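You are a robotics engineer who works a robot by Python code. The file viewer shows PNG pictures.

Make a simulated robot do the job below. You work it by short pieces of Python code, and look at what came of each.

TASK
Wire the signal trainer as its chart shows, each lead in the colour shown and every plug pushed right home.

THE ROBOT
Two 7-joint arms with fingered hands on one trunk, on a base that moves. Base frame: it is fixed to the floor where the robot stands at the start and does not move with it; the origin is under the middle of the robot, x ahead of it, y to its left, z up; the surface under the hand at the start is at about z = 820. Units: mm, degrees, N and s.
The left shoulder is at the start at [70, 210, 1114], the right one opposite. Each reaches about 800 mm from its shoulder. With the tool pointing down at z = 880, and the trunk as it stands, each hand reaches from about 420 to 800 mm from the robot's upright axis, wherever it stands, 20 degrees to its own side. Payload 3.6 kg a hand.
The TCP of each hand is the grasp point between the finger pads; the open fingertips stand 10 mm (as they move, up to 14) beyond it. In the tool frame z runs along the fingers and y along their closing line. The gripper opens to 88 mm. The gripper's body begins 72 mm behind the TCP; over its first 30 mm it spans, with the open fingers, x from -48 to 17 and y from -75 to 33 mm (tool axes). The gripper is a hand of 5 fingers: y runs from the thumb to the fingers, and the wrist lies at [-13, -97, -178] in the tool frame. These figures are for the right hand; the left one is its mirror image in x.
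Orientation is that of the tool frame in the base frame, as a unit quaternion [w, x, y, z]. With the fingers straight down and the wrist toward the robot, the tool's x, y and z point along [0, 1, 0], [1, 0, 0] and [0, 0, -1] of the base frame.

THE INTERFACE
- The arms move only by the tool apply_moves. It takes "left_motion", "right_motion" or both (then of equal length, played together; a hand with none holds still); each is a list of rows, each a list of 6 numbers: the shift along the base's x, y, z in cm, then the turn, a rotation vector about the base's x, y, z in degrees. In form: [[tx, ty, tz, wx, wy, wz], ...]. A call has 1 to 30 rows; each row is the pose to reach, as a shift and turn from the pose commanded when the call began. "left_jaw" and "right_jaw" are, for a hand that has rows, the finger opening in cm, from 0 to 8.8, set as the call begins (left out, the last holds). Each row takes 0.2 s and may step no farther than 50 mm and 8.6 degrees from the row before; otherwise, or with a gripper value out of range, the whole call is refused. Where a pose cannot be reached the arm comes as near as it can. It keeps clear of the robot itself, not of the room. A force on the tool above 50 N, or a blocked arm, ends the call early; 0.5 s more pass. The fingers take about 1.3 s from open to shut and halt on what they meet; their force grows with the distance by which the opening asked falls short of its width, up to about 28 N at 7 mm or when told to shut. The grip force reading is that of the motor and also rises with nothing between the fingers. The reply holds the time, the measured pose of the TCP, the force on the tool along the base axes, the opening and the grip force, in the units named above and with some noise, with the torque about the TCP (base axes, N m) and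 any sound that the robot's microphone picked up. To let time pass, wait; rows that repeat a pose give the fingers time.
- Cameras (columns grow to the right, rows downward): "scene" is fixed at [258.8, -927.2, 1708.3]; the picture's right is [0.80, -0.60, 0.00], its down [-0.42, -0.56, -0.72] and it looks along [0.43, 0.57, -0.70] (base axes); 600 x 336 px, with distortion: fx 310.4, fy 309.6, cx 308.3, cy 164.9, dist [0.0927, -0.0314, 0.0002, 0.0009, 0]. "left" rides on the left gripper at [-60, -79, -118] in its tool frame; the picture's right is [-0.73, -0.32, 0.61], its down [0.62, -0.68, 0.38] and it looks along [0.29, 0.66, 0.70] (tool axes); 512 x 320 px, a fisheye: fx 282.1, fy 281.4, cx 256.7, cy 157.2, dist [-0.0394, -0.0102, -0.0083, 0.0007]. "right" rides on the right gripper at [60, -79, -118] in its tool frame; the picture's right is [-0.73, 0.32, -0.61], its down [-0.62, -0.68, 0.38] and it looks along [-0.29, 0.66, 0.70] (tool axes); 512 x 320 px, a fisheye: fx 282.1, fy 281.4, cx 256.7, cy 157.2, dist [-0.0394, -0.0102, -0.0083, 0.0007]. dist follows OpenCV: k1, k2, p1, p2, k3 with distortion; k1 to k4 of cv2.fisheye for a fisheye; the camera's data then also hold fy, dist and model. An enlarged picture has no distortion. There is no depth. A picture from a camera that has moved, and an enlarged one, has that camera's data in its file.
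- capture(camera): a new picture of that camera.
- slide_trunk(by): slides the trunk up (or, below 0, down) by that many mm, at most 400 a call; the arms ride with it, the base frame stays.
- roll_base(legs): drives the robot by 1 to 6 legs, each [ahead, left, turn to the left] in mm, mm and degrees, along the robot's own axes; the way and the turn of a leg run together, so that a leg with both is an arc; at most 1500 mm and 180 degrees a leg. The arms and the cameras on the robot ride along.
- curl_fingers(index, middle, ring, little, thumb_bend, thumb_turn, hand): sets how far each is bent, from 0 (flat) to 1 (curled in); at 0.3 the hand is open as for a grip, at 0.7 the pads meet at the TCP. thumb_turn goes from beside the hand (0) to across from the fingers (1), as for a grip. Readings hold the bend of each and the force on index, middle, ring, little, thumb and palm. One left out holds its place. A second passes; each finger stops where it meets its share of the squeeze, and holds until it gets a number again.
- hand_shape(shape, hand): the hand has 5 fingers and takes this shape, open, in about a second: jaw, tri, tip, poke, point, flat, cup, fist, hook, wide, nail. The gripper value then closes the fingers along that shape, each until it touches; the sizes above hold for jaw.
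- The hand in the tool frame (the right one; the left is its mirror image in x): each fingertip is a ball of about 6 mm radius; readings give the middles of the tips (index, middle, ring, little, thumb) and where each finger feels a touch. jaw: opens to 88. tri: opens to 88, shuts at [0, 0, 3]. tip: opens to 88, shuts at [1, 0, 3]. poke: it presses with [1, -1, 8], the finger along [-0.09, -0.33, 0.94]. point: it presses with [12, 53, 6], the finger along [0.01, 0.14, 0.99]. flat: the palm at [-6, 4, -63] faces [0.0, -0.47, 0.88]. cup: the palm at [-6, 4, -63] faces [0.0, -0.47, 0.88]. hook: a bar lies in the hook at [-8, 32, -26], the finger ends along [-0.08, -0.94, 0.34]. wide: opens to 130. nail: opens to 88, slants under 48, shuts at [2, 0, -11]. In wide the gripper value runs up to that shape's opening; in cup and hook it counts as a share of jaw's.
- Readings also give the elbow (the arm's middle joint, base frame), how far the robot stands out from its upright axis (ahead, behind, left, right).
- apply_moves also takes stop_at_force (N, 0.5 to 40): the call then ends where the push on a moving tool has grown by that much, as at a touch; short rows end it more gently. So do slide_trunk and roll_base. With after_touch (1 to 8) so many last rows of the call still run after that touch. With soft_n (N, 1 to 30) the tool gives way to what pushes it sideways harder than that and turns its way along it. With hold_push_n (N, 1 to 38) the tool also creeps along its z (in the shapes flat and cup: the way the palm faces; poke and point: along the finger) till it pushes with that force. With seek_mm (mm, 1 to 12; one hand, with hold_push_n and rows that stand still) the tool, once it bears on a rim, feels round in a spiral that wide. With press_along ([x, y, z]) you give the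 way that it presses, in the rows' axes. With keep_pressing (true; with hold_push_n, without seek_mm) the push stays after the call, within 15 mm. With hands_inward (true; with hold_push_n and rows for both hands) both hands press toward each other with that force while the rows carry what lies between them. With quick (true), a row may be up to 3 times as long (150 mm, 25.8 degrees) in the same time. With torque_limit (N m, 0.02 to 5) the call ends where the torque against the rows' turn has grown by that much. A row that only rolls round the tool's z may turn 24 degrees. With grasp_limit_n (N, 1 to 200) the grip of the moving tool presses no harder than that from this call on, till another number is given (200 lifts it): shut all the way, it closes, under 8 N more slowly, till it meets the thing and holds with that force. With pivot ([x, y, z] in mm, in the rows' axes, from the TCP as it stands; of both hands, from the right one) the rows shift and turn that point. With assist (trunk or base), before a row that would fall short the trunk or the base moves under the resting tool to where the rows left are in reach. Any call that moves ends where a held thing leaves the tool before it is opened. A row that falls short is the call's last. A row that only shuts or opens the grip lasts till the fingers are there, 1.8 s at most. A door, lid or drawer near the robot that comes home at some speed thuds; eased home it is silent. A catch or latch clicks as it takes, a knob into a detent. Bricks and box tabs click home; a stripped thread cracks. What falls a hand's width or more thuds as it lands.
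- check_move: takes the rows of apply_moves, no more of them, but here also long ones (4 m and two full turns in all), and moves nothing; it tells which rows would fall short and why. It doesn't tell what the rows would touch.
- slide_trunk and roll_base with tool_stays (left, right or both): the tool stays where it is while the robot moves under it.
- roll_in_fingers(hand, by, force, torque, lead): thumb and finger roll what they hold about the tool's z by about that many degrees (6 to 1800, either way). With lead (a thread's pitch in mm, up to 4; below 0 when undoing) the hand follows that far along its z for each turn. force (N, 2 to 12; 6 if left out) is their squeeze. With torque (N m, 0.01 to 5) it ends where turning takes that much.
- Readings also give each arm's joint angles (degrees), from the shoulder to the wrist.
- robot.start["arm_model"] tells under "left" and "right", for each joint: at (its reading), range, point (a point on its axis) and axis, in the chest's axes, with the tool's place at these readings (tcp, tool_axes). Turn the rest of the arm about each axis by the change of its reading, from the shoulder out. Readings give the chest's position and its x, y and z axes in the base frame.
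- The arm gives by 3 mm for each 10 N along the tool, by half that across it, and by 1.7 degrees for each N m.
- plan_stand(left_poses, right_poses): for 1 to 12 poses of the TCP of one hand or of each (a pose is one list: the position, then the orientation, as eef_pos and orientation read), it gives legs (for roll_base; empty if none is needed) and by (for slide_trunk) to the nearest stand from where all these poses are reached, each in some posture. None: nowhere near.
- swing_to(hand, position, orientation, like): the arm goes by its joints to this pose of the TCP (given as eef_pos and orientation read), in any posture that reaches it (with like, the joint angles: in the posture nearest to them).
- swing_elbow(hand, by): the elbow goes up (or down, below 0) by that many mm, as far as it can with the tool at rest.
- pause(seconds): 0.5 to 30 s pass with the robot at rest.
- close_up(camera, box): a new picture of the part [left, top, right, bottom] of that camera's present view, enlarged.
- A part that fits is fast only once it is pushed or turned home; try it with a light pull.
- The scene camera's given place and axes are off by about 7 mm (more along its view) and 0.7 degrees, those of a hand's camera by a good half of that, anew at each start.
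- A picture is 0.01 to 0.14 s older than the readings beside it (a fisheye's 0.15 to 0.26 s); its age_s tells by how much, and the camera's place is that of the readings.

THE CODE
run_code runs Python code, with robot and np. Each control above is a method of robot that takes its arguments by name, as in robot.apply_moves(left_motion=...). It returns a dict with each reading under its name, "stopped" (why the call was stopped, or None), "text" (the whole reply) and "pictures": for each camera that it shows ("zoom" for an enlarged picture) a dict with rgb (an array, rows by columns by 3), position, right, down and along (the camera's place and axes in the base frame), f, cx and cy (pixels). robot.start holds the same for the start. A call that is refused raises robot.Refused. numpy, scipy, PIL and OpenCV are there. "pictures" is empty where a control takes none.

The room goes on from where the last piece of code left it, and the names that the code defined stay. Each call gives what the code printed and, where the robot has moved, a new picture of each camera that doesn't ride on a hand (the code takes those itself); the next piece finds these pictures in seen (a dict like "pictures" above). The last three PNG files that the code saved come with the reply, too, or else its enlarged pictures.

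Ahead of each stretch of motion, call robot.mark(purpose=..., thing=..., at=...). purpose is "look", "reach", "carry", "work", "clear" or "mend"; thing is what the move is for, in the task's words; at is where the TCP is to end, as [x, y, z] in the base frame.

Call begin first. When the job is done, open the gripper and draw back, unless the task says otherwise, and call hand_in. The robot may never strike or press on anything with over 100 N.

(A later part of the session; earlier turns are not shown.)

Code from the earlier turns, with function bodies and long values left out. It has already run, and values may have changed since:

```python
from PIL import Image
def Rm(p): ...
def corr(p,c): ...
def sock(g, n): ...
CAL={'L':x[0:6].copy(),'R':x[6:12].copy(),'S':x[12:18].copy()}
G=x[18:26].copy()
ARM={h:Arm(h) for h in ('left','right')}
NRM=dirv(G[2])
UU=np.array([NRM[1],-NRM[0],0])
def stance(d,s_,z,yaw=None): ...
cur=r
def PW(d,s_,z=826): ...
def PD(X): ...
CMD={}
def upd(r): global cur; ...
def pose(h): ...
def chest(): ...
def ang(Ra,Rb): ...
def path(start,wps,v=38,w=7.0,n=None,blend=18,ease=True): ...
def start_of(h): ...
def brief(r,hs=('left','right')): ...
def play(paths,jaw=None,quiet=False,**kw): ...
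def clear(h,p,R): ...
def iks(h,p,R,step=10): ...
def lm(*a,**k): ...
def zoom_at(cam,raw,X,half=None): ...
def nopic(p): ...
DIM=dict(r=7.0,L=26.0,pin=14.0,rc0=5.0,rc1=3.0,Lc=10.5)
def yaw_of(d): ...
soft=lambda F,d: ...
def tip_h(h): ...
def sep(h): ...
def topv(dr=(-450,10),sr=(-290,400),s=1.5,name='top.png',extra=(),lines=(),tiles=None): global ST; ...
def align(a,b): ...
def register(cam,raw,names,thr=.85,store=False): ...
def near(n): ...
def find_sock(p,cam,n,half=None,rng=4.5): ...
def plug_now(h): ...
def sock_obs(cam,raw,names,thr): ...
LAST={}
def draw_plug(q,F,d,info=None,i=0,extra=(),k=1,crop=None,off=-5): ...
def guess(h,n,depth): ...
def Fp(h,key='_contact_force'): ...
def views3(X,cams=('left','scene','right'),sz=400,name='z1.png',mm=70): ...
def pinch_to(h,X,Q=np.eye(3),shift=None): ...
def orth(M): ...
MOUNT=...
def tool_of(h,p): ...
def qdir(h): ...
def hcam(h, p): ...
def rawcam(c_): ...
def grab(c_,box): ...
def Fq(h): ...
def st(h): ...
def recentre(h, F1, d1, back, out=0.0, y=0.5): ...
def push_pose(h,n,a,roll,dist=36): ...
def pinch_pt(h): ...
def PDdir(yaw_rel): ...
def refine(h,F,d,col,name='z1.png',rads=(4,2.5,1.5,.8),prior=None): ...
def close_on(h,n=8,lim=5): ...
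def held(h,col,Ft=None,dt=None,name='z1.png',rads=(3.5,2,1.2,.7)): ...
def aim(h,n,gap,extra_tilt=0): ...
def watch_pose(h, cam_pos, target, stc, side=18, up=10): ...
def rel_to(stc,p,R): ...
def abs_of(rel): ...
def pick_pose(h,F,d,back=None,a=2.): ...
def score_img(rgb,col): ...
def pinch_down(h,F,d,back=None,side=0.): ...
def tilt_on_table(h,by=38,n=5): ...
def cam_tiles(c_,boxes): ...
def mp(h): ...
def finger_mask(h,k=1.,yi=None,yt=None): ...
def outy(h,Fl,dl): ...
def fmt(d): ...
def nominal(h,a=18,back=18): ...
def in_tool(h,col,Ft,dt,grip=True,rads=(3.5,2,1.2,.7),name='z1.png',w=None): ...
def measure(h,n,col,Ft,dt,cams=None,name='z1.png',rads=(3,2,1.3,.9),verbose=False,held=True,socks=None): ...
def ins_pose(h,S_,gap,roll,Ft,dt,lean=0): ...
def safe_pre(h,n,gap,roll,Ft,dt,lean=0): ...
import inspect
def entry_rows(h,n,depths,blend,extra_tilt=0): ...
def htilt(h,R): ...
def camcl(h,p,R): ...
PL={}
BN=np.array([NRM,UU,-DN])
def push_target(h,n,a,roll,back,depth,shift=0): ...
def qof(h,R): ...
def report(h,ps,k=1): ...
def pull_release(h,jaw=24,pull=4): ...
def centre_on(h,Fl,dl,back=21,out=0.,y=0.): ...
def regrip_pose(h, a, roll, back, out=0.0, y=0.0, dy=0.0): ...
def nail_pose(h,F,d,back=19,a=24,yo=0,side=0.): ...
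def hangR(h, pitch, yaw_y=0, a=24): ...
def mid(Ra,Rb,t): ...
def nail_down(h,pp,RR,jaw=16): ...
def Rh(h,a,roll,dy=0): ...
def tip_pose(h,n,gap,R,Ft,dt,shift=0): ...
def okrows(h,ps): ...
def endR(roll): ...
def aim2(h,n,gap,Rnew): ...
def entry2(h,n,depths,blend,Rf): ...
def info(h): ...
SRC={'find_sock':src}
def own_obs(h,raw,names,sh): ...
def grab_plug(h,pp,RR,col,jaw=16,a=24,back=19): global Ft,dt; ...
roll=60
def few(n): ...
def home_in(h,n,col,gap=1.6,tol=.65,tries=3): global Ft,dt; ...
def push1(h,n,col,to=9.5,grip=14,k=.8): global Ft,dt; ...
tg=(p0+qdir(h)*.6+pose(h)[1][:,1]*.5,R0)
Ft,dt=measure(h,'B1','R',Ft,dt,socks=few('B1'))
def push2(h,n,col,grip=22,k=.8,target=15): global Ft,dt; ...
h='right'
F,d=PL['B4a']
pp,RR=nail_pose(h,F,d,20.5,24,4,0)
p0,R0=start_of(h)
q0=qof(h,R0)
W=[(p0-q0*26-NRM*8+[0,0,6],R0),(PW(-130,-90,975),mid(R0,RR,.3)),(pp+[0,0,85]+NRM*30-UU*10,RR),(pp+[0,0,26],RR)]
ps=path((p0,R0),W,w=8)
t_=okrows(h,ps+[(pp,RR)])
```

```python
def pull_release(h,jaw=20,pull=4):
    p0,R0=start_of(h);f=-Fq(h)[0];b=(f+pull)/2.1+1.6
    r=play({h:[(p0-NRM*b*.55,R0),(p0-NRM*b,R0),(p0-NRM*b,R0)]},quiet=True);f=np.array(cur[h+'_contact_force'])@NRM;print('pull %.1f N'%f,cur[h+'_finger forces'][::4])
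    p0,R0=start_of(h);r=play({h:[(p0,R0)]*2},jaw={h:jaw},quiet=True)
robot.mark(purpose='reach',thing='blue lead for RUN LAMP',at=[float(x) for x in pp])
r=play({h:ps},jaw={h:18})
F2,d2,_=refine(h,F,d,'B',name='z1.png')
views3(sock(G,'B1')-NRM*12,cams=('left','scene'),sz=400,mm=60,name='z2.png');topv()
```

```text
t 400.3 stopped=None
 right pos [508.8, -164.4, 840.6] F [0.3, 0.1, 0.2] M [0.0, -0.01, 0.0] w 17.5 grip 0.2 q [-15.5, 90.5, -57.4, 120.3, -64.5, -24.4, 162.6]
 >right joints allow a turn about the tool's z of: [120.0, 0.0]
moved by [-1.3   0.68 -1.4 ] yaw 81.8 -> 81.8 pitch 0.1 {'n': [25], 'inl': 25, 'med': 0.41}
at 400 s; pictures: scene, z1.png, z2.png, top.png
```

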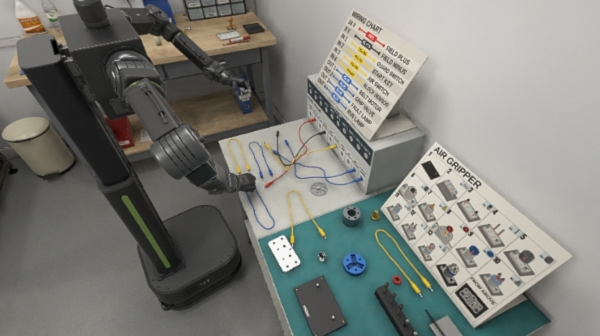

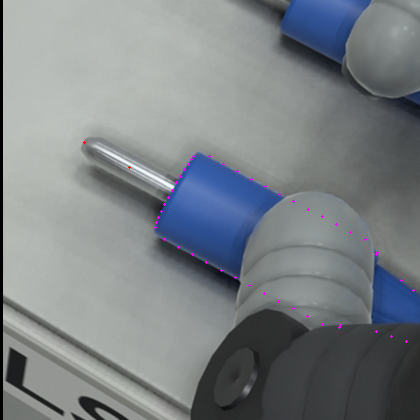

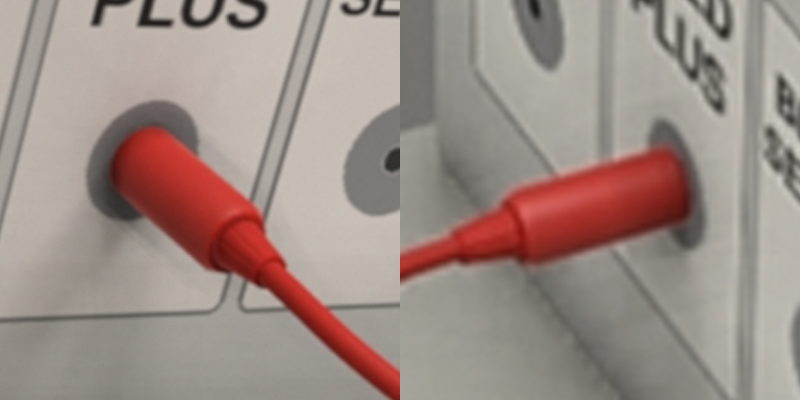

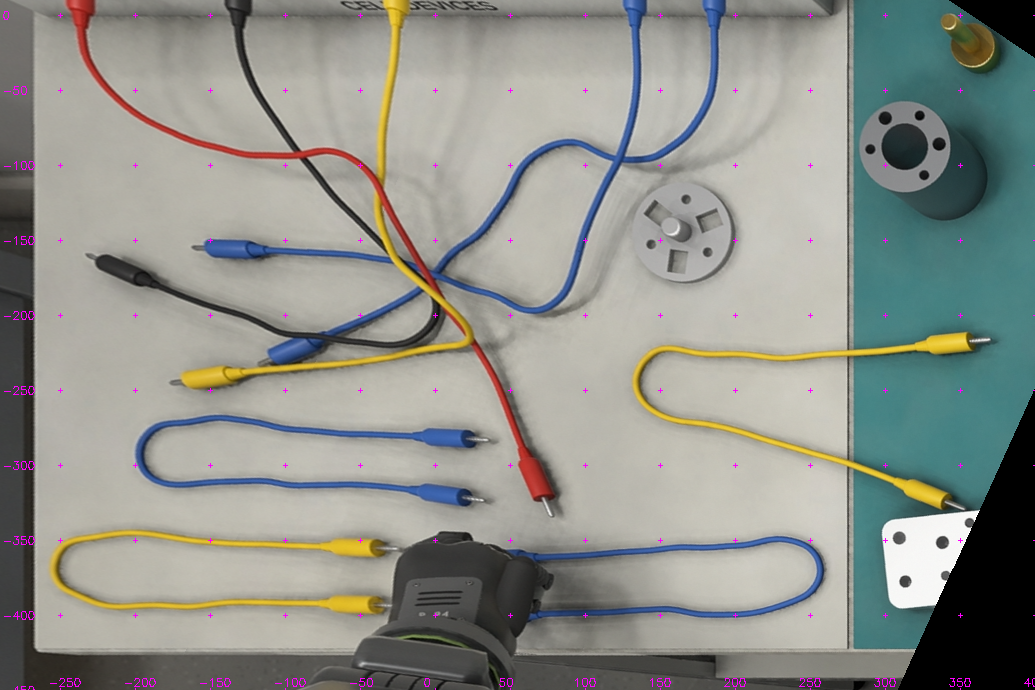

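```python
h='right';pp,RR=nail_pose(h,F2,d2,20.5,24,4,0);Ftn,dtn=nominal(h,24,19)
def blue4_path(roll,pit1=80,yy=-15,pitm=52):
    pre=tip_pose(h,'B6',9,Rh(h,25,roll,1),Ftn,dtn,BN.T@[-4,0,0]);Rt1=hangR(h,pit1,yy);Ra=hangR(h,pitm,-8)
    W1=[(PW(-385,95,935),hangR(h,pit1*.33,-5)),(PW(-365,145,1110),hangR(h,pit1*.75,yy)),(PW(-352,150,1300),Rt1)]
    W2=[(PW(-350,149,1264),mid(Rt1,Ra,.2)),(PW(-235,105,1145),Ra),(PW(-150,70,1030),mid(Ra,pre[1],.55)),(pre[0]-NRM*30+[0,0,26],pre[1]),pre]
    return path((pp+[0,0,21],RR),W1,v=40,w=8),path(W1[-1],W2,v=40,w=8),pre
for roll in (50,):
  for pit1,yy in ((80,-15),(65,-15),(80,-28),(90,-5)):
    a,b,pre=blue4_path(roll,pit1,yy);print(roll,pit1,yy,len(a),len(b),okrows(h,[(pp,RR)]+a),'|',okrows(h,[(pp,RR)]+a[1::2]+b+[(pre[0]+NRM*25,Rh(h,28,roll,2))]))
for a in sorted(iks(h,*pose(h),10),key=lambda a:a[2][2]): print(round(a[0]),a[1].round(0),(chest()[0]+chest()[1]@a[2]).round(0))
print(cur['right_elbow'])
```

```text
50 80 -15 15 19 row 2, 3, 4, 5, 6, 7, 8, 9, 10, 11, 12, 13, 14, 15, 16 (row 2: joint 7 at its end (1 is at the shoulder); shor | row 2, 6, 7, 8, 9, 10, 11, 12, 13, 14, 15, 16, 17, 18, 19, 20, 21, 22, 23, 24, 25, 26, 27, 28 (row 2: joint 7 
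50 65 -15 14 19 row 3, 4, 5, 6, 7, 8 (row 3: joint 3, 7 at its end (1 is at the shoulder); short by 30.0 mm and 7.0 degrees | row 2, 3, 4, 5, 24, 25, 26, 27, 28 (row 2: joint 3, 7 at its end (1 is at the shoulder); short by 37.0 mm and 
50 80 -28 15 19 row 2, 3, 4, 5, 6, 7, 8, 9, 10, 11, 12, 13, 14, 15, 16 (row 2: joint 7 at its end (1 is at the shoulder); shor | row 2, 3, 4, 5, 6, 7, 8, 9, 10, 11, 12, 13, 14, 15, 16, 17, 18, 19, 20, 24, 25, 26, 27, 28 (row 2: joint 7 at 
50 90 -5 15 19 row 2, 3, 4, 5, 6, 7, 8, 9, 10, 11, 12, 13, 14, 15, 16 (row 2: joint 7 at its end (1 is at the shoulder); shor | row 7, 8, 9, 10, 11, 12, 13, 14, 15, 16, 17, 18, 19, 20, 21, 22, 23, 24, 25, 26, 27, 28 (row 7: joint 1, 7 at 
7 [ -32.   -2.   41.  120. -122.   74.  151.] [ 180.  -56. 1006.]
7 [-32.  -2.  41. 120.  58. -74. -29.] [ 180.  -56. 1006.]
14 [ -37.    5.   36.  120. -119.   67.  156.] [ 158.  -88. 1021.]
14 [-37.   5.  36. 120.  61. -67. -24.] [ 158.  -88. 1021.]
12 [ -42.   12.   31.  120. -117.   59.  160.] [ 142. -123. 1040.]
22 [-42.  12.  31. 120.  63. -59. -20.] [ 142. -123. 1040.]
7 [ -46.   19.   27.  120. -115.   51.  165.] [ 133. -158. 1061.]
20 [-46.  19.  27. 120.  65. -51. -15.] [ 133. -158. 1061.]
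2 [ -50.   27.   23.  120. -113.   43.  170.] [ 131. -194. 1085.]
16 [-50.  27.  23. 120.  67. -43. -10.] [ 131. -194. 1085.]
13 [-53.  35.  20. 120.  67. -35.  -5.] [ 136. -228. 1110.]
9 [-57.  43.  17. 120.  66. -27.   2.] [ 149. -260. 1135.]
5 [ -60.   51.   14.  120. -119.   19. -167.] [ 167. -288. 1160.]
6 [-60.  51.  14. 120.  61. -19.  13.] [ 167. -288. 1160.]
3 [ -63.   59.   11.  120. -134.   11. -147.] [ 192. -313. 1184.]
3 [-63.  59.  11. 120.  46. -11.  33.] [ 192. -313. 1184.]
[325.3, -360.0, 1252.5]
at 400 s; pictures: scene
```

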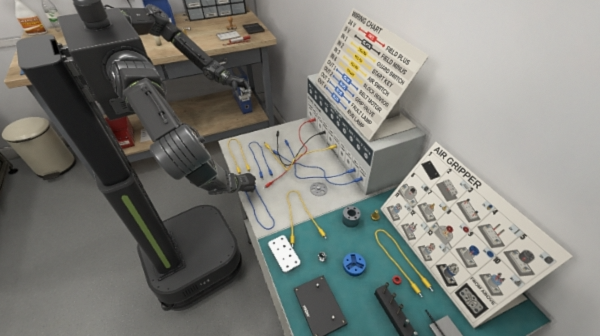

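```python
h='right';robot.mark(purpose='mend',thing='arm posture for the blue lead',at=[float(x) for x in pose(h)[0]])
r=upd(robot.swing_elbow(hand=h,by=-190));CMD.pop(h,None);brief(r,[h]);print(cur['right_elbow'])
```

```text
t 400.7 stopped=None
 right pos [508.8, -164.6, 840.4] F [0.6, 0.0, 0.8] M [0.01, -0.03, -0.02] w 17.5 grip 0.0 q [-15.5, 90.5, -57.3, 120.3, -64.3, -24.4, 162.4]
 >right hand out of reach, approached as far as the arm can: row 1
[325.3, -360.0, 1252.5]
at 401 s; pictures: scene
```

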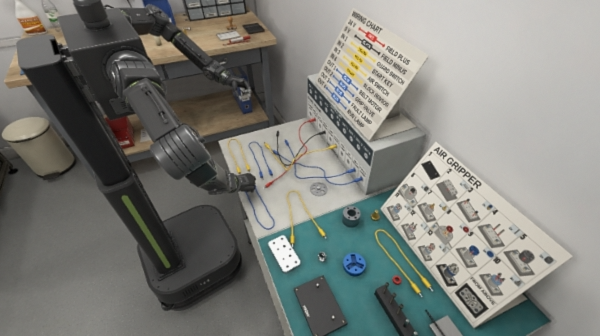

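```python
h='right';q0=np.array(cur['right_joint angles']);c,Rc=chest()
def sim(h,q0,q1,n=15):
    out=[]
    for t in np.linspace(0,1,n):
        p,R,_=ARM[h].fk(q0+(q1-q0)*t);P_=c+Rc@p;R=Rc@R;out.append([*PD(P_),clear(h,P_,R)[0],np.degrees(np.arcsin((R@dtn)[2]))])
    return np.array(out)
for a in iks(h,pp+[0,0,40],RR,10):
    if a[1][5]<0 and a[0]>10: T=sim(h,q0,a[1]);print(a[1].round(),T.min(0).round(),T.max(0).round())
print('to the top directly from 21 mm lift')
for pit,yy in ((75,-20),(90,-10)):
  for a in iks(h,PW(-352,150,1300),hangR(h,pit,yy),15):
    if a[0]>8: T=sim(h,q0,a[1]);print(a[1].round(),T.min(0).round(),T.max(0).round())
```

```text
[-56.  35.  22. 123.  66. -36.  -2.] [-401.    0.  821.    6.   -6.] [-358.   52.  857.   43.    0.]
[-52.  27.  25. 123.  66. -44.  -8.] [-401.   -1.  825.   10.   -8.] [-339.   52.  857.   43.    0.]
[-47.  20.  29. 123.  65. -52. -13.] [-401.   -2.  830.   15.   -9.] [-319.   52.  857.   43.    0.]
[-43.  12.  32. 123.  63. -60. -18.] [-401.   -2.  837.   22.  -11.] [-297.   52.  857.   43.    0.]
[-38.   5.  37. 123.  61. -68. -22.] [-401.   -3.  841.   27.  -13.] [-274.   52.  858.   43.    0.]
to the top directly from 21 mm lift
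[ -57.   35.   81.  126.  -31.   44. -147.] [-401.  -23.  841.   27.  -87.] [-196.  150. 1300.  372.   75.]
[-57.  35.  81. 126. 149. -44.  33.] [-401.   17.  841.   27.    0.] [-235.  150. 1300.  372.   75.]
[ -42.   33.   80.  126.  -47.   53. -133.] [-401.  -35.  841.   27.  -84.] [-182.  150. 1300.  372.   75.]
[-42.  33.  80. 126. 133. -53.  47.] [-401.   18.  841.   27.    0.] [-195.  150. 1300.  372.   75.]
[ -26.   31.   79.  126.  -58.   64. -123.] [-401.  -48.  841.   27.  -80.] [-174.  150. 1306.  372.   75.]
[-26.  31.  79. 126. 122. -64.  57.] [-401.   18.  841.   27.    0.] [-162.  150. 1300.  372.   75.]
code179:5: RuntimeWarning: invalid value encountered in arcsin
  p,R,_=ARM[h].fk(q0+(q1-q0)*t);P_=c+Rc@p;R=Rc@R;out.append([*PD(P_),clear(h,P_,R)[0],np.degrees(np.arcsin((R@dtn)[2]))])
[  91.  135. -103.  121. -153.  -52.  -15.] [-401.   51.  841.   27.   nan] [-211.  162. 1303.  332.   nan]
[ -56.   38.   71.  121.  -10.   48. -160.] [-401.  -17.  841.   27.   nan] [-205.  150. 1300.  328.   nan]
[ -41.   34.   70.  121.  -27.   52. -144.] [-401.  -29.  841.   27.   nan] [-185.  150. 1300.  328.   nan]
[-41.  34.  70. 121. 153. -52.  36.] [-401.   25.  841.   27.   nan] [-220.  150. 1300.  328.   nan]
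[ -27.   30.   71.  121.  -41.   60. -131.] [-401.  -42.  841.   27.   nan] [-171.  150. 1300.  328.   nan]
[-27.  30.  71. 121. 139. -60.  49.] [-401.   23.  841.   27.   nan] [-181.  150. 1300.  328.   nan]
[ -14.   25.   72.  121.  -53.   70. -121.] [-401.  -54.  841.   27.   nan] [-163.  150. 1311.  336.   nan]
[-14.  25.  72. 121. 127. -70.  59.] [-401.   22.  841.   27.   nan] [-148.  150. 1300.  336.   nan]
[ 53. 132. -91. 121.  53.  69. 142.] [-401.   51.  841.   27.   nan] [-338.  150. 1300.  328.   nan]
[  53.  132.  -91.  121. -127.  -69.  -38.] [-401.   51.  841.   27.   nan] [-228.  170. 1300.  328.   nan]
[ 72. 133. -97. 121.  41.  60. 152.] [-401.   51.  841.   27.   nan] [-323.  150. 1300.  328.   nan]
[  72.  133.  -97.  121. -139.  -60.  -28.] [-401.   51.  841.   27.   nan] [-218.  165. 1300.  328.   nan]
at 401 s; pictures: none, as the robot has not moved
```

```python
h='right'
for yy1,yy in ((-30,-45),(-45,-70),(20,30),(35,50),(-15,-30)):
  for pit in (55,80):
    for dd in (-352,-280):
        W1=[(PW(-385,95,935),hangR(h,pit*.2,yy1)),(PW((dd-385)/2,145,1110),hangR(h,pit*.6,yy)),(PW(dd,150,1300),hangR(h,pit,yy))]
        a=path((pp+[0,0,21],RR),W1,v=40,w=8);print(yy1,yy,pit,dd,len(a),okrows(h,[(pp,RR)]+a))
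```

```text
-30 -45 55 -352 16 row 11, 12, 13, 14, 15, 16, 17 (row 11: joint 4 at its end (1 is at the shoulder); short by 39.0 mm and 5.0 de
-30 -45 55 -280 16 ok
-30 -45 80 -352 16 row 10, 16, 17 (row 10: joint 2 at its end (1 is at the shoulder); short by 24.0 mm and 5.0 degrees; the last 
-30 -45 80 -280 17 ok
-45 -70 55 -352 18 row 9, 10, 11, 12, 13, 14, 15, 16, 17, 18, 19 (row 9: joint 4, 7 at its end (1 is at the shoulder); short by 6
-45 -70 55 -280 18 row 9, 10, 11, 12, 13, 14, 15, 16, 17, 18, 19 (row 9: joint 4, 7 at its end (1 is at the shoulder); short by 7
-45 -70 80 -352 19 row 11, 12, 13, 14, 15, 16, 17, 18, 19, 20 (row 11: joint 4, 7 at its end (1 is at the shoulder); short by 29.
-45 -70 80 -280 19 row 11, 12, 13, 14, 15, 16, 17, 18, 19, 20 (row 11: joint 4, 7 at its end (1 is at the shoulder); short by 25.
20 30 55 -352 14 row 3, 4, 11, 12, 13, 14, 15 (row 3: joint 3, 7 at its end (1 is at the shoulder); short by 28.0 mm and 5.0 de
20 30 55 -280 14 row 3, 4, 11, 12, 13, 14, 15 (row 3: joint 3, 7 at its end (1 is at the shoulder); short by 28.0 mm and 5.0 de
20 30 80 -352 14 row 3, 4, 5, 6, 7, 10, 11, 12, 13, 14, 15 (row 3: joint 3, 7 at its end (1 is at the shoulder); short by 36.0 
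20 30 80 -280 14 row 3, 4, 5, 6, 7, 10, 11, 12, 13, 14, 15 (row 3: joint 3, 7 at its end (1 is at the shoulder); short by 38.0 
35 50 55 -352 15 row 3, 4, 5, 10, 11, 12, 13, 14, 15, 16 (row 3: joint 3, 7 at its end (1 is at the shoulder); short by 18.0 mm
35 50 55 -280 15 row 3, 4, 5, 10, 11, 12, 13, 14, 15, 16 (row 3: joint 3, 7 at its end (1 is at the shoulder); short by 18.0 mm
35 50 80 -352 15 row 2, 3, 4, 5, 6, 7, 8, 9, 10, 11, 12, 13, 14, 15, 16 (row 2: joint 7 at its end (1 is at the shoulder); shor
35 50 80 -280 16 row 2, 3, 4, 5, 6, 7, 8, 9, 10, 11, 12, 13, 14, 15, 16, 17 (row 2: joint 7 at its end (1 is at the shoulder); 
-15 -30 55 -352 14 row 12, 13, 14, 15 (row 12: joint 2 at its end (1 is at the shoulder); short by 31.0 mm and 3.0 degrees
-15 -30 55 -280 15 ok
-15 -30 80 -352 15 ok
-15 -30 80 -280 15 ok
at 401 s; pictures: scene
```

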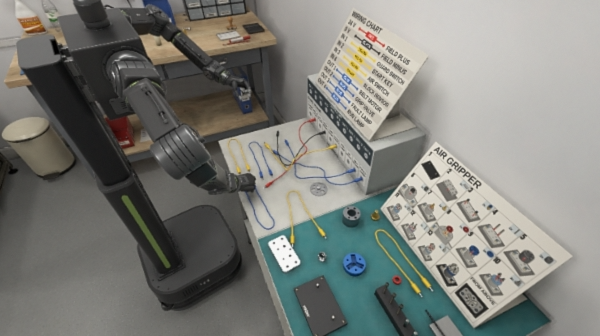

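```python
h='right'
def blue4_path(roll,yy1,yy,pit,dd,pitm,yym):
    pre=tip_pose(h,'B6',9,Rh(h,25,roll,1),Ftn,dtn,BN.T@[-4,0,0]);Rt1=hangR(h,pit,yy);Ra=hangR(h,pitm,yym)
    W1=[(PW(-385,95,935),hangR(h,pit*.2,yy1)),(PW((dd-385)/2,145,1110),hangR(h,pit*.6,yy)),(PW(dd,150,1300),Rt1)]
    W2=[(PW(dd+2,149,1264),mid(Rt1,Ra,.2)),(PW(dd+110,105,1145),Ra),(PW(-150,70,1030),mid(Ra,pre[1],.55)),(pre[0]-NRM*30+[0,0,26],pre[1]),pre]
    return path((pp+[0,0,21],RR),W1,v=40,w=8),path(W1[-1],W2,v=40,w=8),pre
for yy1,yy,pit,dd in ((-15,-30,80,-352),(-18,-30,85,-335),(-15,-25,80,-335)):
  for roll in (50,40):
    for pitm,yym in ((52,-10),(52,10),(40,0),(60,-25)):
        a,b,pre=blue4_path(roll,yy1,yy,pit,dd,pitm,yym);print(yy1,yy,pit,dd,'|',roll,pitm,yym,okrows(h,[(pp,RR)]+a+b[1::2]+[b[-1],(pre[0]+NRM*25,Rh(h,28,roll,2))])[:90])
```

```text
-15 -30 80 -352 | 50 52 -10 row 24, 25, 26, 27 (row 24: joint 1, 2, 7 at its end (1 is at the shoulder); short by 43.0
-15 -30 80 -352 | 50 52 10 row 25, 26, 27, 28 (row 25: joint 1, 2, 7 at its end (1 is at the shoulder); short by 19.0
-15 -30 80 -352 | 50 40 0 row 25, 26, 27, 28 (row 25: joint 1, 2, 7 at its end (1 is at the shoulder); short by 48.0
-15 -30 80 -352 | 50 60 -25 ok
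-15 -30 80 -352 | 40 52 -10 ok
-15 -30 80 -352 | 40 52 10 row 25, 26, 27, 28 (row 25: joint 1, 7 at its end (1 is at the shoulder); short by 9.0 mm 
-15 -30 80 -352 | 40 40 0 row 25, 26, 27, 28 (row 25: joint 1 at its end (1 is at the shoulder); short by 39.0 mm an
-15 -30 80 -352 | 40 60 -25 ok
-18 -30 85 -335 | 50 52 -10 row 24, 25, 26, 27 (row 24: joint 1, 2, 7 at its end (1 is at the shoulder); short by 43.0
-18 -30 85 -335 | 50 52 10 row 25, 26, 27, 28 (row 25: joint 1, 2, 7 at its end (1 is at the shoulder); short by 18.0
-18 -30 85 -335 | 50 40 0 row 25, 26, 27, 28 (row 25: joint 1, 2, 7 at its end (1 is at the shoulder); short by 14.0
-18 -30 85 -335 | 50 60 -25 ok
-18 -30 85 -335 | 40 52 -10 ok
-18 -30 85 -335 | 40 52 10 row 26, 27, 28, 29 (row 26: joint 1, 7 at its end (1 is at the shoulder); short by 40.0 mm
-18 -30 85 -335 | 40 40 0 row 25, 26, 27, 28 (row 25: joint 1, 7 at its end (1 is at the shoulder); short by 5.0 mm 
-18 -30 85 -335 | 40 60 -25 ok
-15 -25 80 -335 | 50 52 -10 row 24, 25, 26, 27 (row 24: joint 1, 2, 7 at its end (1 is at the shoulder); short by 44.0
-15 -25 80 -335 | 50 52 10 row 25, 26, 27, 28 (row 25: joint 1, 2, 7 at its end (1 is at the shoulder); short by 20.0
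-15 -25 80 -335 | 50 40 0 row 25, 26, 27, 28 (row 25: joint 1, 2, 7 at its end (1 is at the shoulder); short by 48.0
-15 -25 80 -335 | 50 60 -25 ok
-15 -25 80 -335 | 40 52 -10 ok
-15 -25 80 -335 | 40 52 10 row 25, 26, 27, 28 (row 25: joint 1, 7 at its end (1 is at the shoulder); short by 10.0 mm
-15 -25 80 -335 | 40 40 0 row 25, 26, 27, 28 (row 25: joint 1, 7 at its end (1 is at the shoulder); short by 39.0 mm
-15 -25 80 -335 | 40 60 -25 ok
at 401 s; pictures: scene
```

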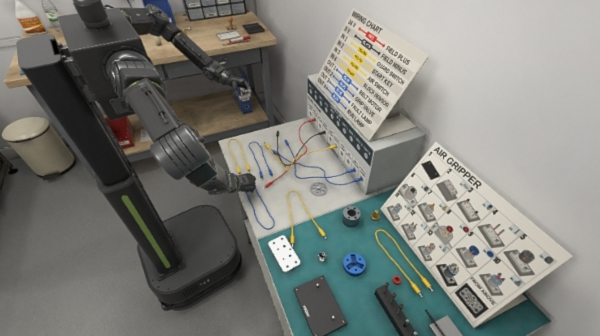

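```python
h='right';robot.mark(purpose='reach',thing='blue lead for RUN LAMP',at=[float(x) for x in pp])
ok=grab_plug(h,pp,RR,'B');print(cur['right_joint angles'])
roll=48
a,b,pre=blue4_path(roll,-15,-28,80,-345,60,-25);print(okrows(h,a+b[1::2]+[b[-1],(pre[0]+NRM*25,Rh(h,28,roll,2))]))
```

```text
tips [7.0, 30.7, 32.0, 32.3, 8.7] [None, None, None, None, [-1.3, -12.4, -5.5]] False [-0.8, 0.1, 1.0]
t 405.5 F(n,q,y) [0.3 2.7 0.3] ff [5.7, 5.8] grip 5.0 [[3.1, 8.7, -10.6], [2.0, -12.3, -12.1]] [[1.9, 6.4, -9.4], [1.1, -8.3, -10.0]] [] 
tips [7.4, 8.4]
t 406.7 F(n,q,y) [ 0.3 -0.8  0.3] ff [2.7, 2.7] grip 2.6 [[2.8, 9.2, -10.1], [2.0, -12.3, -12.1]] [[3.7, 4.9, -10.4], [2.0, -6.9, -11.3]] [] 
hand cam: tilt 23.9 back 20.7 out 0.6 y -0.6 dy -0.2 {'n': [31], 'inl': 31, 'med': 0.13}
[-15.5, 89.7, -57.2, 119.6, -64.4, -24.2, 162.1]
ok
at 407 s; pictures: scene, z1.png
```

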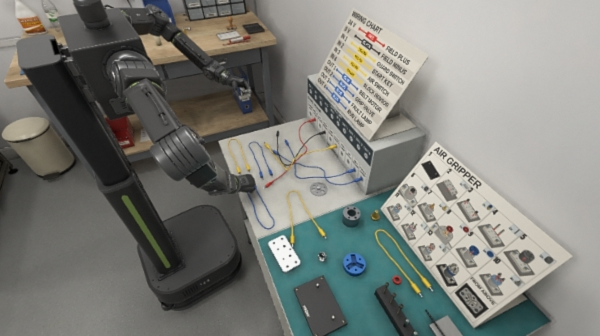

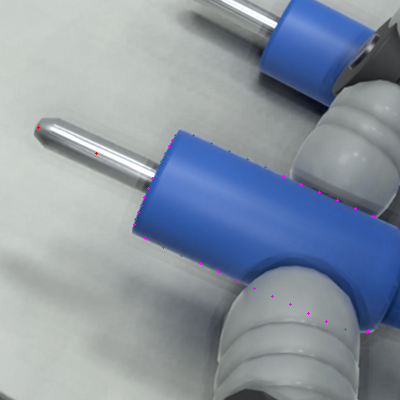

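```python
RAW0={c_:rawcam(c_) for c_ in ('scene','left','right')}
def fakeraw(c_):
    if c_=='scene': return RAW0['scene']
    p=dict(RAW0[c_]);pt,Rt=pose(c_);p['position']=pt+Rt@MOUNT[c_][0];M=Rt@MOUNT[c_][1];p['right'],p['down'],p['along']=M.T;return p
for c_ in ('left','right'): print(fakeraw(c_)['position']-RAW0[c_]['position'],ang(Rm(fakeraw(c_)),Rm(RAW0[c_])))
def same_obs(c_,p,names,thr=.88):
    obs=[];txt=[]
    for n in names:
        uv,sc,off,im=find_sock(p,c_,n,rng=5.5)
        if sc>thr: obs.append((nopic(p),n,uv,sc));txt.append('%s %.2f(%.1f,%.1f)'%(n,sc,*off))
    return obs,' '.join(txt)
def other_obs(c_,raw,p,n):
    ob,txt=same_obs(c_,p,near(n))
    if len(ob)<2:
        m=('T' if n[0]=='B' else 'B')+n[1];p2=zoom_at(c_,raw,sock(G,m))
        if p2 is not None: o2,t2=same_obs(c_,p2,near(n));ob+=o2;txt+=' '+t2
    return ob,txt
src=SRC['measure'].replace("raw=rawcam(c_)","raw=fakeraw(c_)").replace("own_obs(h,raw,socks or near(n),LAST['shift']) if c_==h else sock_obs(c_,raw,socks or near(n),.88)","own_obs(h,raw,socks or few(n),LAST['shift']) if c_==h else other_obs(c_,raw,p,n)")
SRC['measure']=src;exec(src)
src=inspect.getsource(in_tool).replace("raw=rawcam(h)","raw=fakeraw(h)");SRC['in_tool']=src;exec(src)
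h='right';pre=tip_pose(h,'B6',9,Rh(h,25,roll,1),Ft,dt,BN.T@[-4,0,0]);b=b[:-1]+[pre]
robot.mark(purpose='carry',thing='blue lead to RUN LAMP',at=[float(x) for x in pre[0]])
r=play({h:a})
t_=okrows(h,b+[(pre[0]+NRM*25,Rh(h,28,roll,2))]);print(t_)
if t_=='ok' and not r['stopped']:
    r=play({h:b})
    LAST['shift']=BN.T@[-4,0,0];LAST['h']=h
    Ft,dt=in_tool(h,'B',Ft,dt,name=None)
    Ft,dt=measure(h,'B6','B',Ft,dt,verbose=True);info(h)
```

```text
[0. 0. 0.] 0.11088843773860028
[0. 0. 0.] 0.26904079954626603
t 411.7 stopped=None
 right pos [541.5, -272.8, 1298.2] F [-0.3, -0.1, -0.5] M [-0.01, -0.01, -0.02] w 7.5 grip 3.0 q [81.4, 144.1, -95.1, 132.5, 38.0, 35.0, 148.4]
 >right_touch: [[3.3, 4.8, -11.1], -, -, -, [1.7, -6.8, -11.2]]
 >right joints allow a turn about the tool's z of: [20.0, -110.0]
ok
t 416.7 stopped=None
 right pos [861.2, -247.8, 867.2] F [-0.2, -0.8, 0.1] M [-0.02, -0.02, 0.01] w 6.4 grip 3.1 q [76.2, 50.6, -116.3, 59.7, 105.8, -32.2, 120.0]
 >right_touch: [[2.8, 5.3, -11.6], -, -, -, [1.3, -6.3, -10.3]]
 >right joints allow a turn about the tool's z of: [30.0, -20.0]
hand cam: tilt 17.0 back 20.0 out 0.3 y -0.3 dy 1.1 {'n': [30], 'inl': 19, 'med': 1.43}
right B6 0.96(-0.0,-0.0) B7 0.97(0.0,0.0)
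scene B6 0.96(0.0,0.1) B7 0.97(0.0,0.1) T7 0.97(0.0,-0.0) T8 0.96(-0.0,0.0)
left B4 0.99(-1.8,-0.7) B6 0.98(-1.5,-0.3)
B6 tip(n,right,up) [-11.7   2.5   4.8] sd 0.3 dir 6.8 8.1 | tilt 14.1 back 19.6 out -0.3 y -0.8 dy -0.6 | shift [-4.4 -0.4 -0.6] [23, 19, 38] [2, 4, 2] med 0.50
hand tilt/dy [24.7  0.9] cam 38 q [76.2, 50.6, -116.3, 59.7, 105.8, -32.2, 120.0]
at 417 s; pictures: scene, z1.png
```

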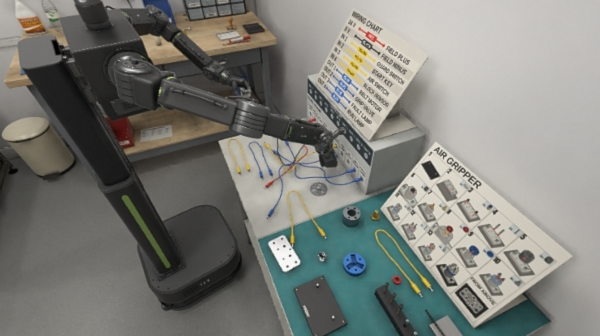

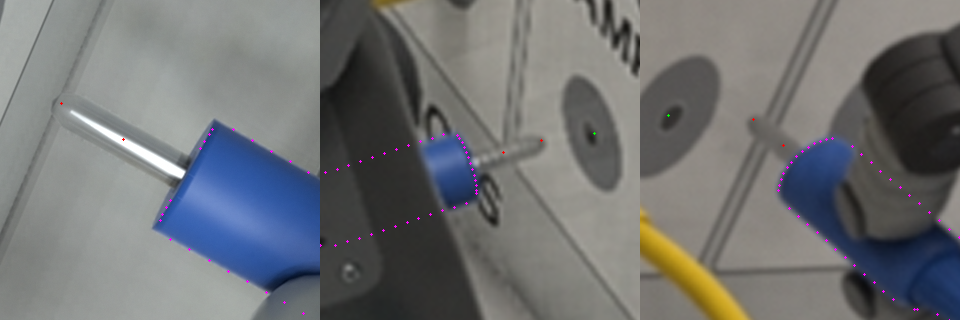

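```python
def enter(h,n,col,roll,a0,dy0,a1=26,dy1=2,first=True):
    global Ft,dt
    if first:
        tg=aim2(h,n,2.0,Rh(h,a0,roll,dy0));r=play({h:path(start_of(h),[tg],v=5,w=3,n=3)},quiet=True)
        Ft,dt=measure(h,n,col,Ft,dt)
    ok=home_in(h,n,col,tol=.75,tries=2);info(h)
    if not ok: print('not lined up');return False
    r=play({h:entry2(h,n,[max(LAST['err'][0]/2,-1),.3,1.6,2.7,3.6,4.4],[0,0,0,.35,.75,1.0],Rh(h,a1,roll,dy1))},stop_at_force=2.5,quiet=True);st(h)
    Ft,dt=guess(h,n,3.2);Ft,dt=measure(h,n,col,Ft,dt);return True
robot.mark(purpose='work',thing='blue lead plug into RUN LAMP',at=[float(x) for x in (sock(G,'B6')-NRM*20)])
enter('right','B6','B',roll,21.5,2)
```

```text
B6 tip(n,right,up) [-2.1  0.6 -0.8] sd 0.3 dir 4.1 6.6 | tilt 13.9 back 20.1 out 0.1 y -1.3 dy -0.1 | shift [-6.1 -0.6 -1.4] [23, 14, 39] [2, 4, 3] med 0.41
B6 tip(n,right,up) [-1.4  1.  -0.6] sd 0.3 dir 3.8 6.7 | tilt 14.2 back 19.9 out 0.1 y -1.0 dy -0.5 | shift [-5.6 -0.3 -1.1] [23, 14, 38] [2, 4, 3] med 0.33
B6 tip(n,right,up) [-0.8  0.2  0.6] sd 0.3 dir 3.7 6.8 | tilt 14.2 back 19.7 out 0.1 y -0.6 dy -0.6 | shift [-3.9 -0.3 -0.5] [23, 14, 38] [2, 4, 3] med 0.24
hand tilt/dy [21.5  2. ] cam 22 q [73.2, 47.6, -111.5, 52.0, 111.3, -36.6, 109.3]
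t 421.6 F(n,q,y) [-1.6 -0.1  0.9] ff [2.8, 2.5] grip 2.8 [[3.6, 7.5, -9.2], [2.0, -12.3, -12.1]] [[2.6, 5.1, -10.5], [1.7, -6.9, -12.0]] [] 
B6 tip(n,right,up) [ 2.7 -0.2  0.2] sd 0.2 dir -0.4 1.6 | tilt 25.4 back 19.5 out -0.1 y -0.3 dy 0.6 | shift [-4.5 -0.7 -0.2] [27, 18, 39] [2, 4, 3] med 0.19
at 422 s; pictures: scene, z1.png
```

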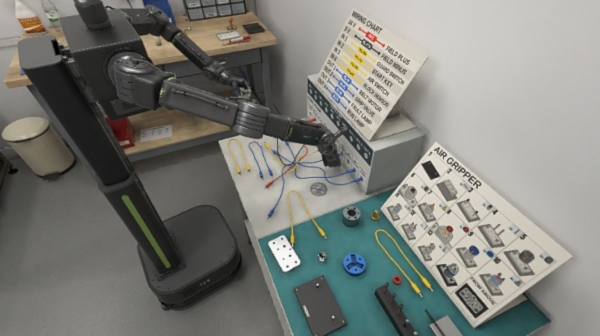

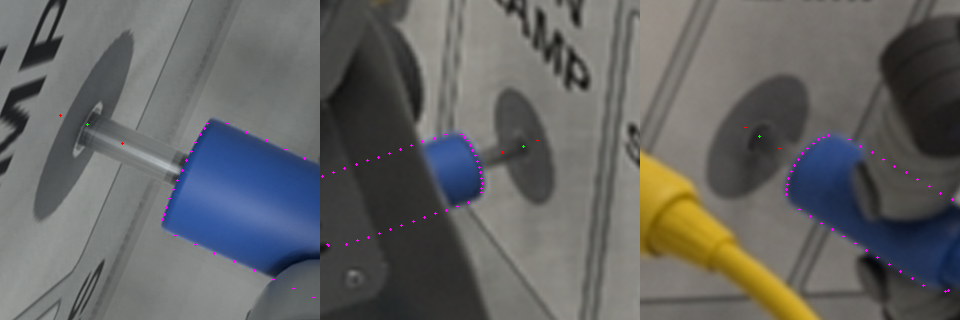

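```python
h='right';push1(h,'B6','B',10)
if abs(LAST['o']['out'])<1.8 and LAST['o']['back']>15 and LAST['err'][0]>5: push2(h,'B6','B')
```

```text
t 423.2 F(n,q,y) [-7.   0.6  1.7] ff [13.5, 11.6] grip 14.1 [[4.1, 8.0, -10.2], [1.8, -10.0, -11.8]] [[4.4, 5.4, -8.7], [1.7, -6.2, -11.8]] [] 
B6 tip(n,right,up) [7.3 0.1 0.1] sd 0.3 dir -1.7 1.2 | tilt 26.5 back 19.5 out -0.9 y -0.6 dy -0.1 | shift [-5.5  0.3 -0.8] [27, 17, 39] [3, 3, 2] med 0.29
t 425.0 F(n,q,y) [-14.8   1.9   1.9] ff [22.2, 19.3] grip 22.5 [[3.7, 8.1, -10.0], [1.7, -8.4, -13.3]] [[3.8, 5.0, -9.0], [0.8, -5.7, -11.4]] ['heard: snap'] 
B6 tip(n,right,up) [13.6  0.   0.3] sd 0.3 dir -0.9 0.6 | tilt 26.3 back 17.4 out -0.5 y 0.8 dy 0.7 | shift [-6.1 -0.8  0. ] [26, 16, 39] [1, 2, 5] med 0.22
hand tilt/dy [26.1  1.7] cam 15 q [72.0, 45.0, -110.2, 47.6, 110.8, -34.6, 111.7]
at 425 s; pictures: scene, z1.png
```

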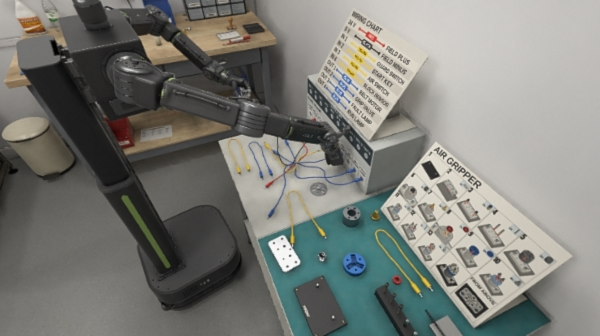

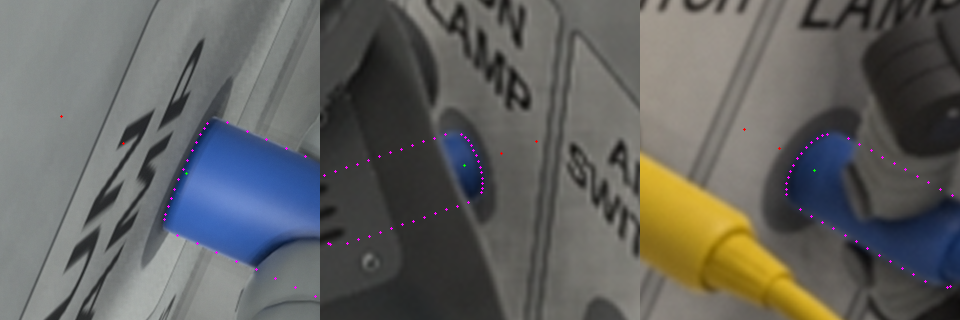

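```python
h='right';pull_release(h,20,4)
hl='left'
def nom(h,a,back=19):
    a=np.radians(a);sg=1 if h=='right' else -1;d_=np.array([sg*np.cos(a),0,np.sin(a)]);return np.array([2.*sg,-1.5,-10.5])+d_*back,d_
T={'B1a':nail_pose(hl,*PL['B1a'],20,24,0),'Y1a':nail_pose(hl,*PL['Y1a'],20,24,0),
   'B4':tip_pose(hl,'B4',-20,Rh(hl,27,25,2),*nom(hl,27)),'B4pre':tip_pose(hl,'B4',9,Rh(hl,22,25,2),*nom(hl,22)),
   'B0':tip_pose(hl,'B0',-20,Rh(hl,27,42,2),*nom(hl,27)),'hang':(PW(-340,0,1300),hangR(hl,80,15))}
print(list(T))
for dd in (-690,-720):
  for ss in (170,220,270):
    for yw in (-10,0,8):
        stc=stance(dd,ss,1278,G[2]+yw);print(dd,ss,yw,[lm(hl,*T[k],stc,15) for k in T])
print(cur['robot x, y, heading'],PD(chest()[0]),PD([*cur['robot x, y, heading'][:2],0]),[ (k,cur[k]) for k in cur if 'stands' in k])
```

```text
pull 5.4 N [19.5, 18.3]
['B1a', 'Y1a', 'B4', 'B4pre', 'B0', 'hang']
-690 170 -10 [26, 20, 18, 15, 36, -1]
-690 170 0 [30, 23, 21, 16, -1, -1]
-690 170 8 [35, 26, -1, 19, -1, -1]
-690 220 -10 [29, 21, 20, 17, -1, -1]
-690 220 0 [33, 27, 23, 18, -1, -1]
-690 220 8 [37, 30, 23, 21, -1, -1]
-690 270 -10 [29, 19, 23, 19, -1, 0]
-690 270 0 [37, 27, 25, 20, -1, 1]
-690 270 8 [41, 35, 19, 23, -1, 4]
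-720 170 -10 [30, 24, 20, 16, -1, -1]
-720 170 0 [35, 26, 21, 19, -1, -1]
-720 170 8 [40, 29, -1, -1, -1, -1]
-720 220 -10 [33, 26, 22, 18, -1, -1]
-720 220 0 [37, 30, 23, 21, -1, -1]
-720 220 8 [42, 33, -1, -1, -1, 2]
-720 270 -10 [38, 26, 30, 20, -1, 3]
-720 270 0 [41, 32, 17, 23, -1, 5]
-720 270 8 [46, 38, -1, -1, -1, 8]
[259.0, 164.7, -1.7] [-702.32 -219.05 1275.1 ] [-706.79 -223.79    0.  ] [('stands out', [643.0, 267.0, 511.0, 496.0])]
at 428 s; pictures: scene
```

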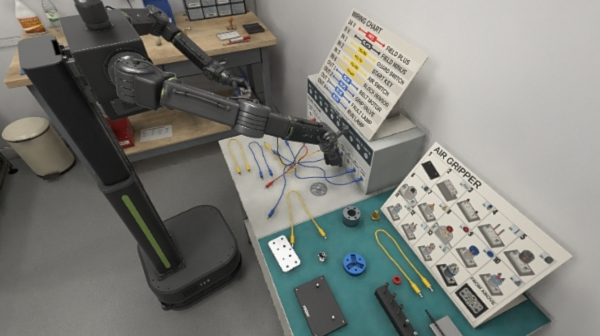

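```python
stL=stance(-707,-224,1278,G[2]+9)
print('right hand from L; yaw 100,120,140,160,180,200')
for d_,s_ in ((-370,130),(-322,72),(-370,0),(-370,-120),(-300,-200),(-240,-165),(-166,-225)):
    print((d_,s_),[lm('right',*nail_pose('right',PW(d_,s_),PDdir(y),20,24,0),stL,15) for y in (60,80,100,120,140,160,180,200)])
for nm,stc in (('R1',stance(-695,185,1278,G[2]-10)),('R2',stance(-695,340,1278,G[2]-4))):
  print('left hand from',nm,'yaw -80...-200')
  for d_,s_ in ((-370,230),(-370,130),(-322,72),(-370,0),(-370,-120),(-216,358)):
    print((d_,s_),[lm('left',*nail_pose('left',PW(d_,s_),PDdir(-y),20,24,0),stc,15) for y in (60,80,100,120,140,160,180,200)])
topv()
```

```text
right hand from L; yaw 100,120,140,160,180,200
(-370, 130) [27, 27, 24, 27, 21, 8, 7, 0]
(-322, 72) [28, 32, 31, 44, 30, 22, 10, 1]
(-370, 0) [19, 23, 28, 33, 36, 32, 19, 9]
(-370, -120) [18, 19, 22, 28, 35, 40, 25, 12]
(-300, -200) [21, 28, 32, 39, 48, 40, 23, 8]
(-240, -165) [23, 30, 41, 50, 46, 28, 17, -1]
(-166, -225) [20, 31, 51, 56, 41, 22, -1, -1]
left hand from R1 yaw -80...-200
(-370, 230) [15, 26, 26, 29, 36, 43, 28, 12]
(-370, 130) [19, 19, 21, 25, 32, 40, 33, 18]
(-322, 72) [20, 22, 26, 33, 41, 36, 19, 5]
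(-370, 0) [16, 19, 24, 30, 37, 43, 29, 16]
(-370, -120) [20, 25, 23, 24, 35, 20, 8, 9]
(-216, 358) [1, 20, 34, 38, 35, 23, -1, -1]
left hand from R2 yaw -80...-200
(-370, 230) [18, 19, 23, 29, 36, 41, 25, 11]
(-370, 130) [18, 22, 27, 34, 42, 37, 22, 11]
(-322, 72) [25, 31, 39, 47, 37, 28, 7, -1]
(-370, 0) [25, 29, 28, 36, 27, 12, 9, 2]
(-370, -120) [30, 26, 28, 22, 11, 3, -1, -1]
(-216, 358) [15, 26, 42, 56, 46, 27, 10, -1]
at 428 s; pictures: top.png
```

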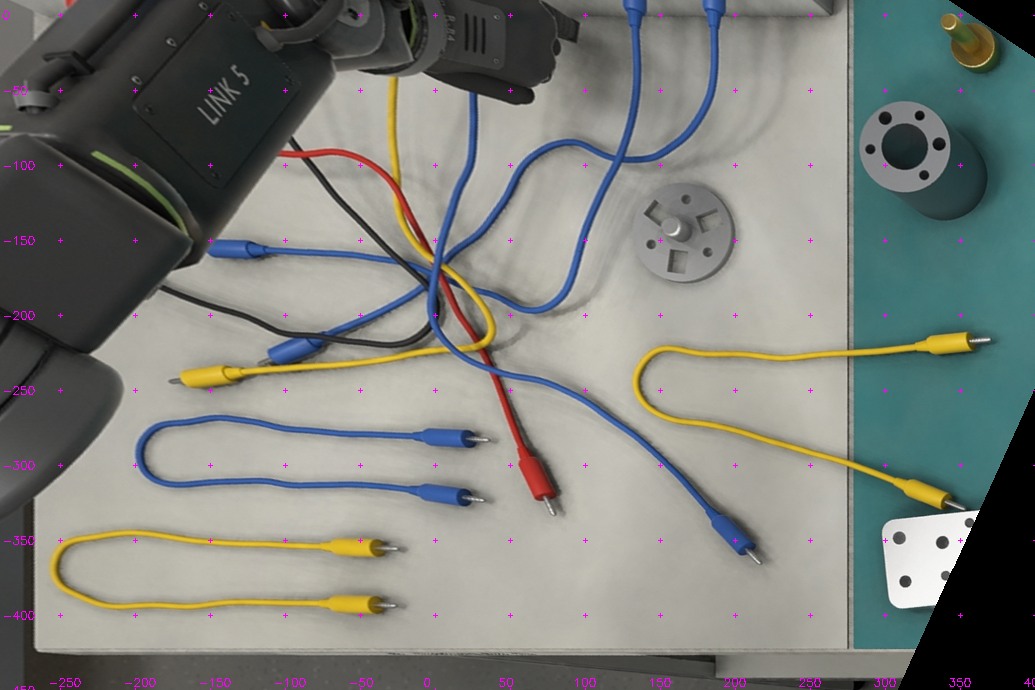

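```python
tl=[corr(grab('scene',[u,v,u+100,v+55]),CAL['S']) for u in (240,320,400) for v in (190,235,280)]
topv((-450,60),(250,800),1.9,'z1.png',tiles=tl)
p=grab('scene',[340,200,460,320]);Image.fromarray(p['rgb']).resize((840,840),Image.LANCZOS).save('z2.png')
Image.fromarray(rawcam('scene')['rgb']).resize((1200,672),Image.LANCZOS).save('scene.png')
```

```text
at 428 s; pictures: z1.png, z2.png, scene.png
```

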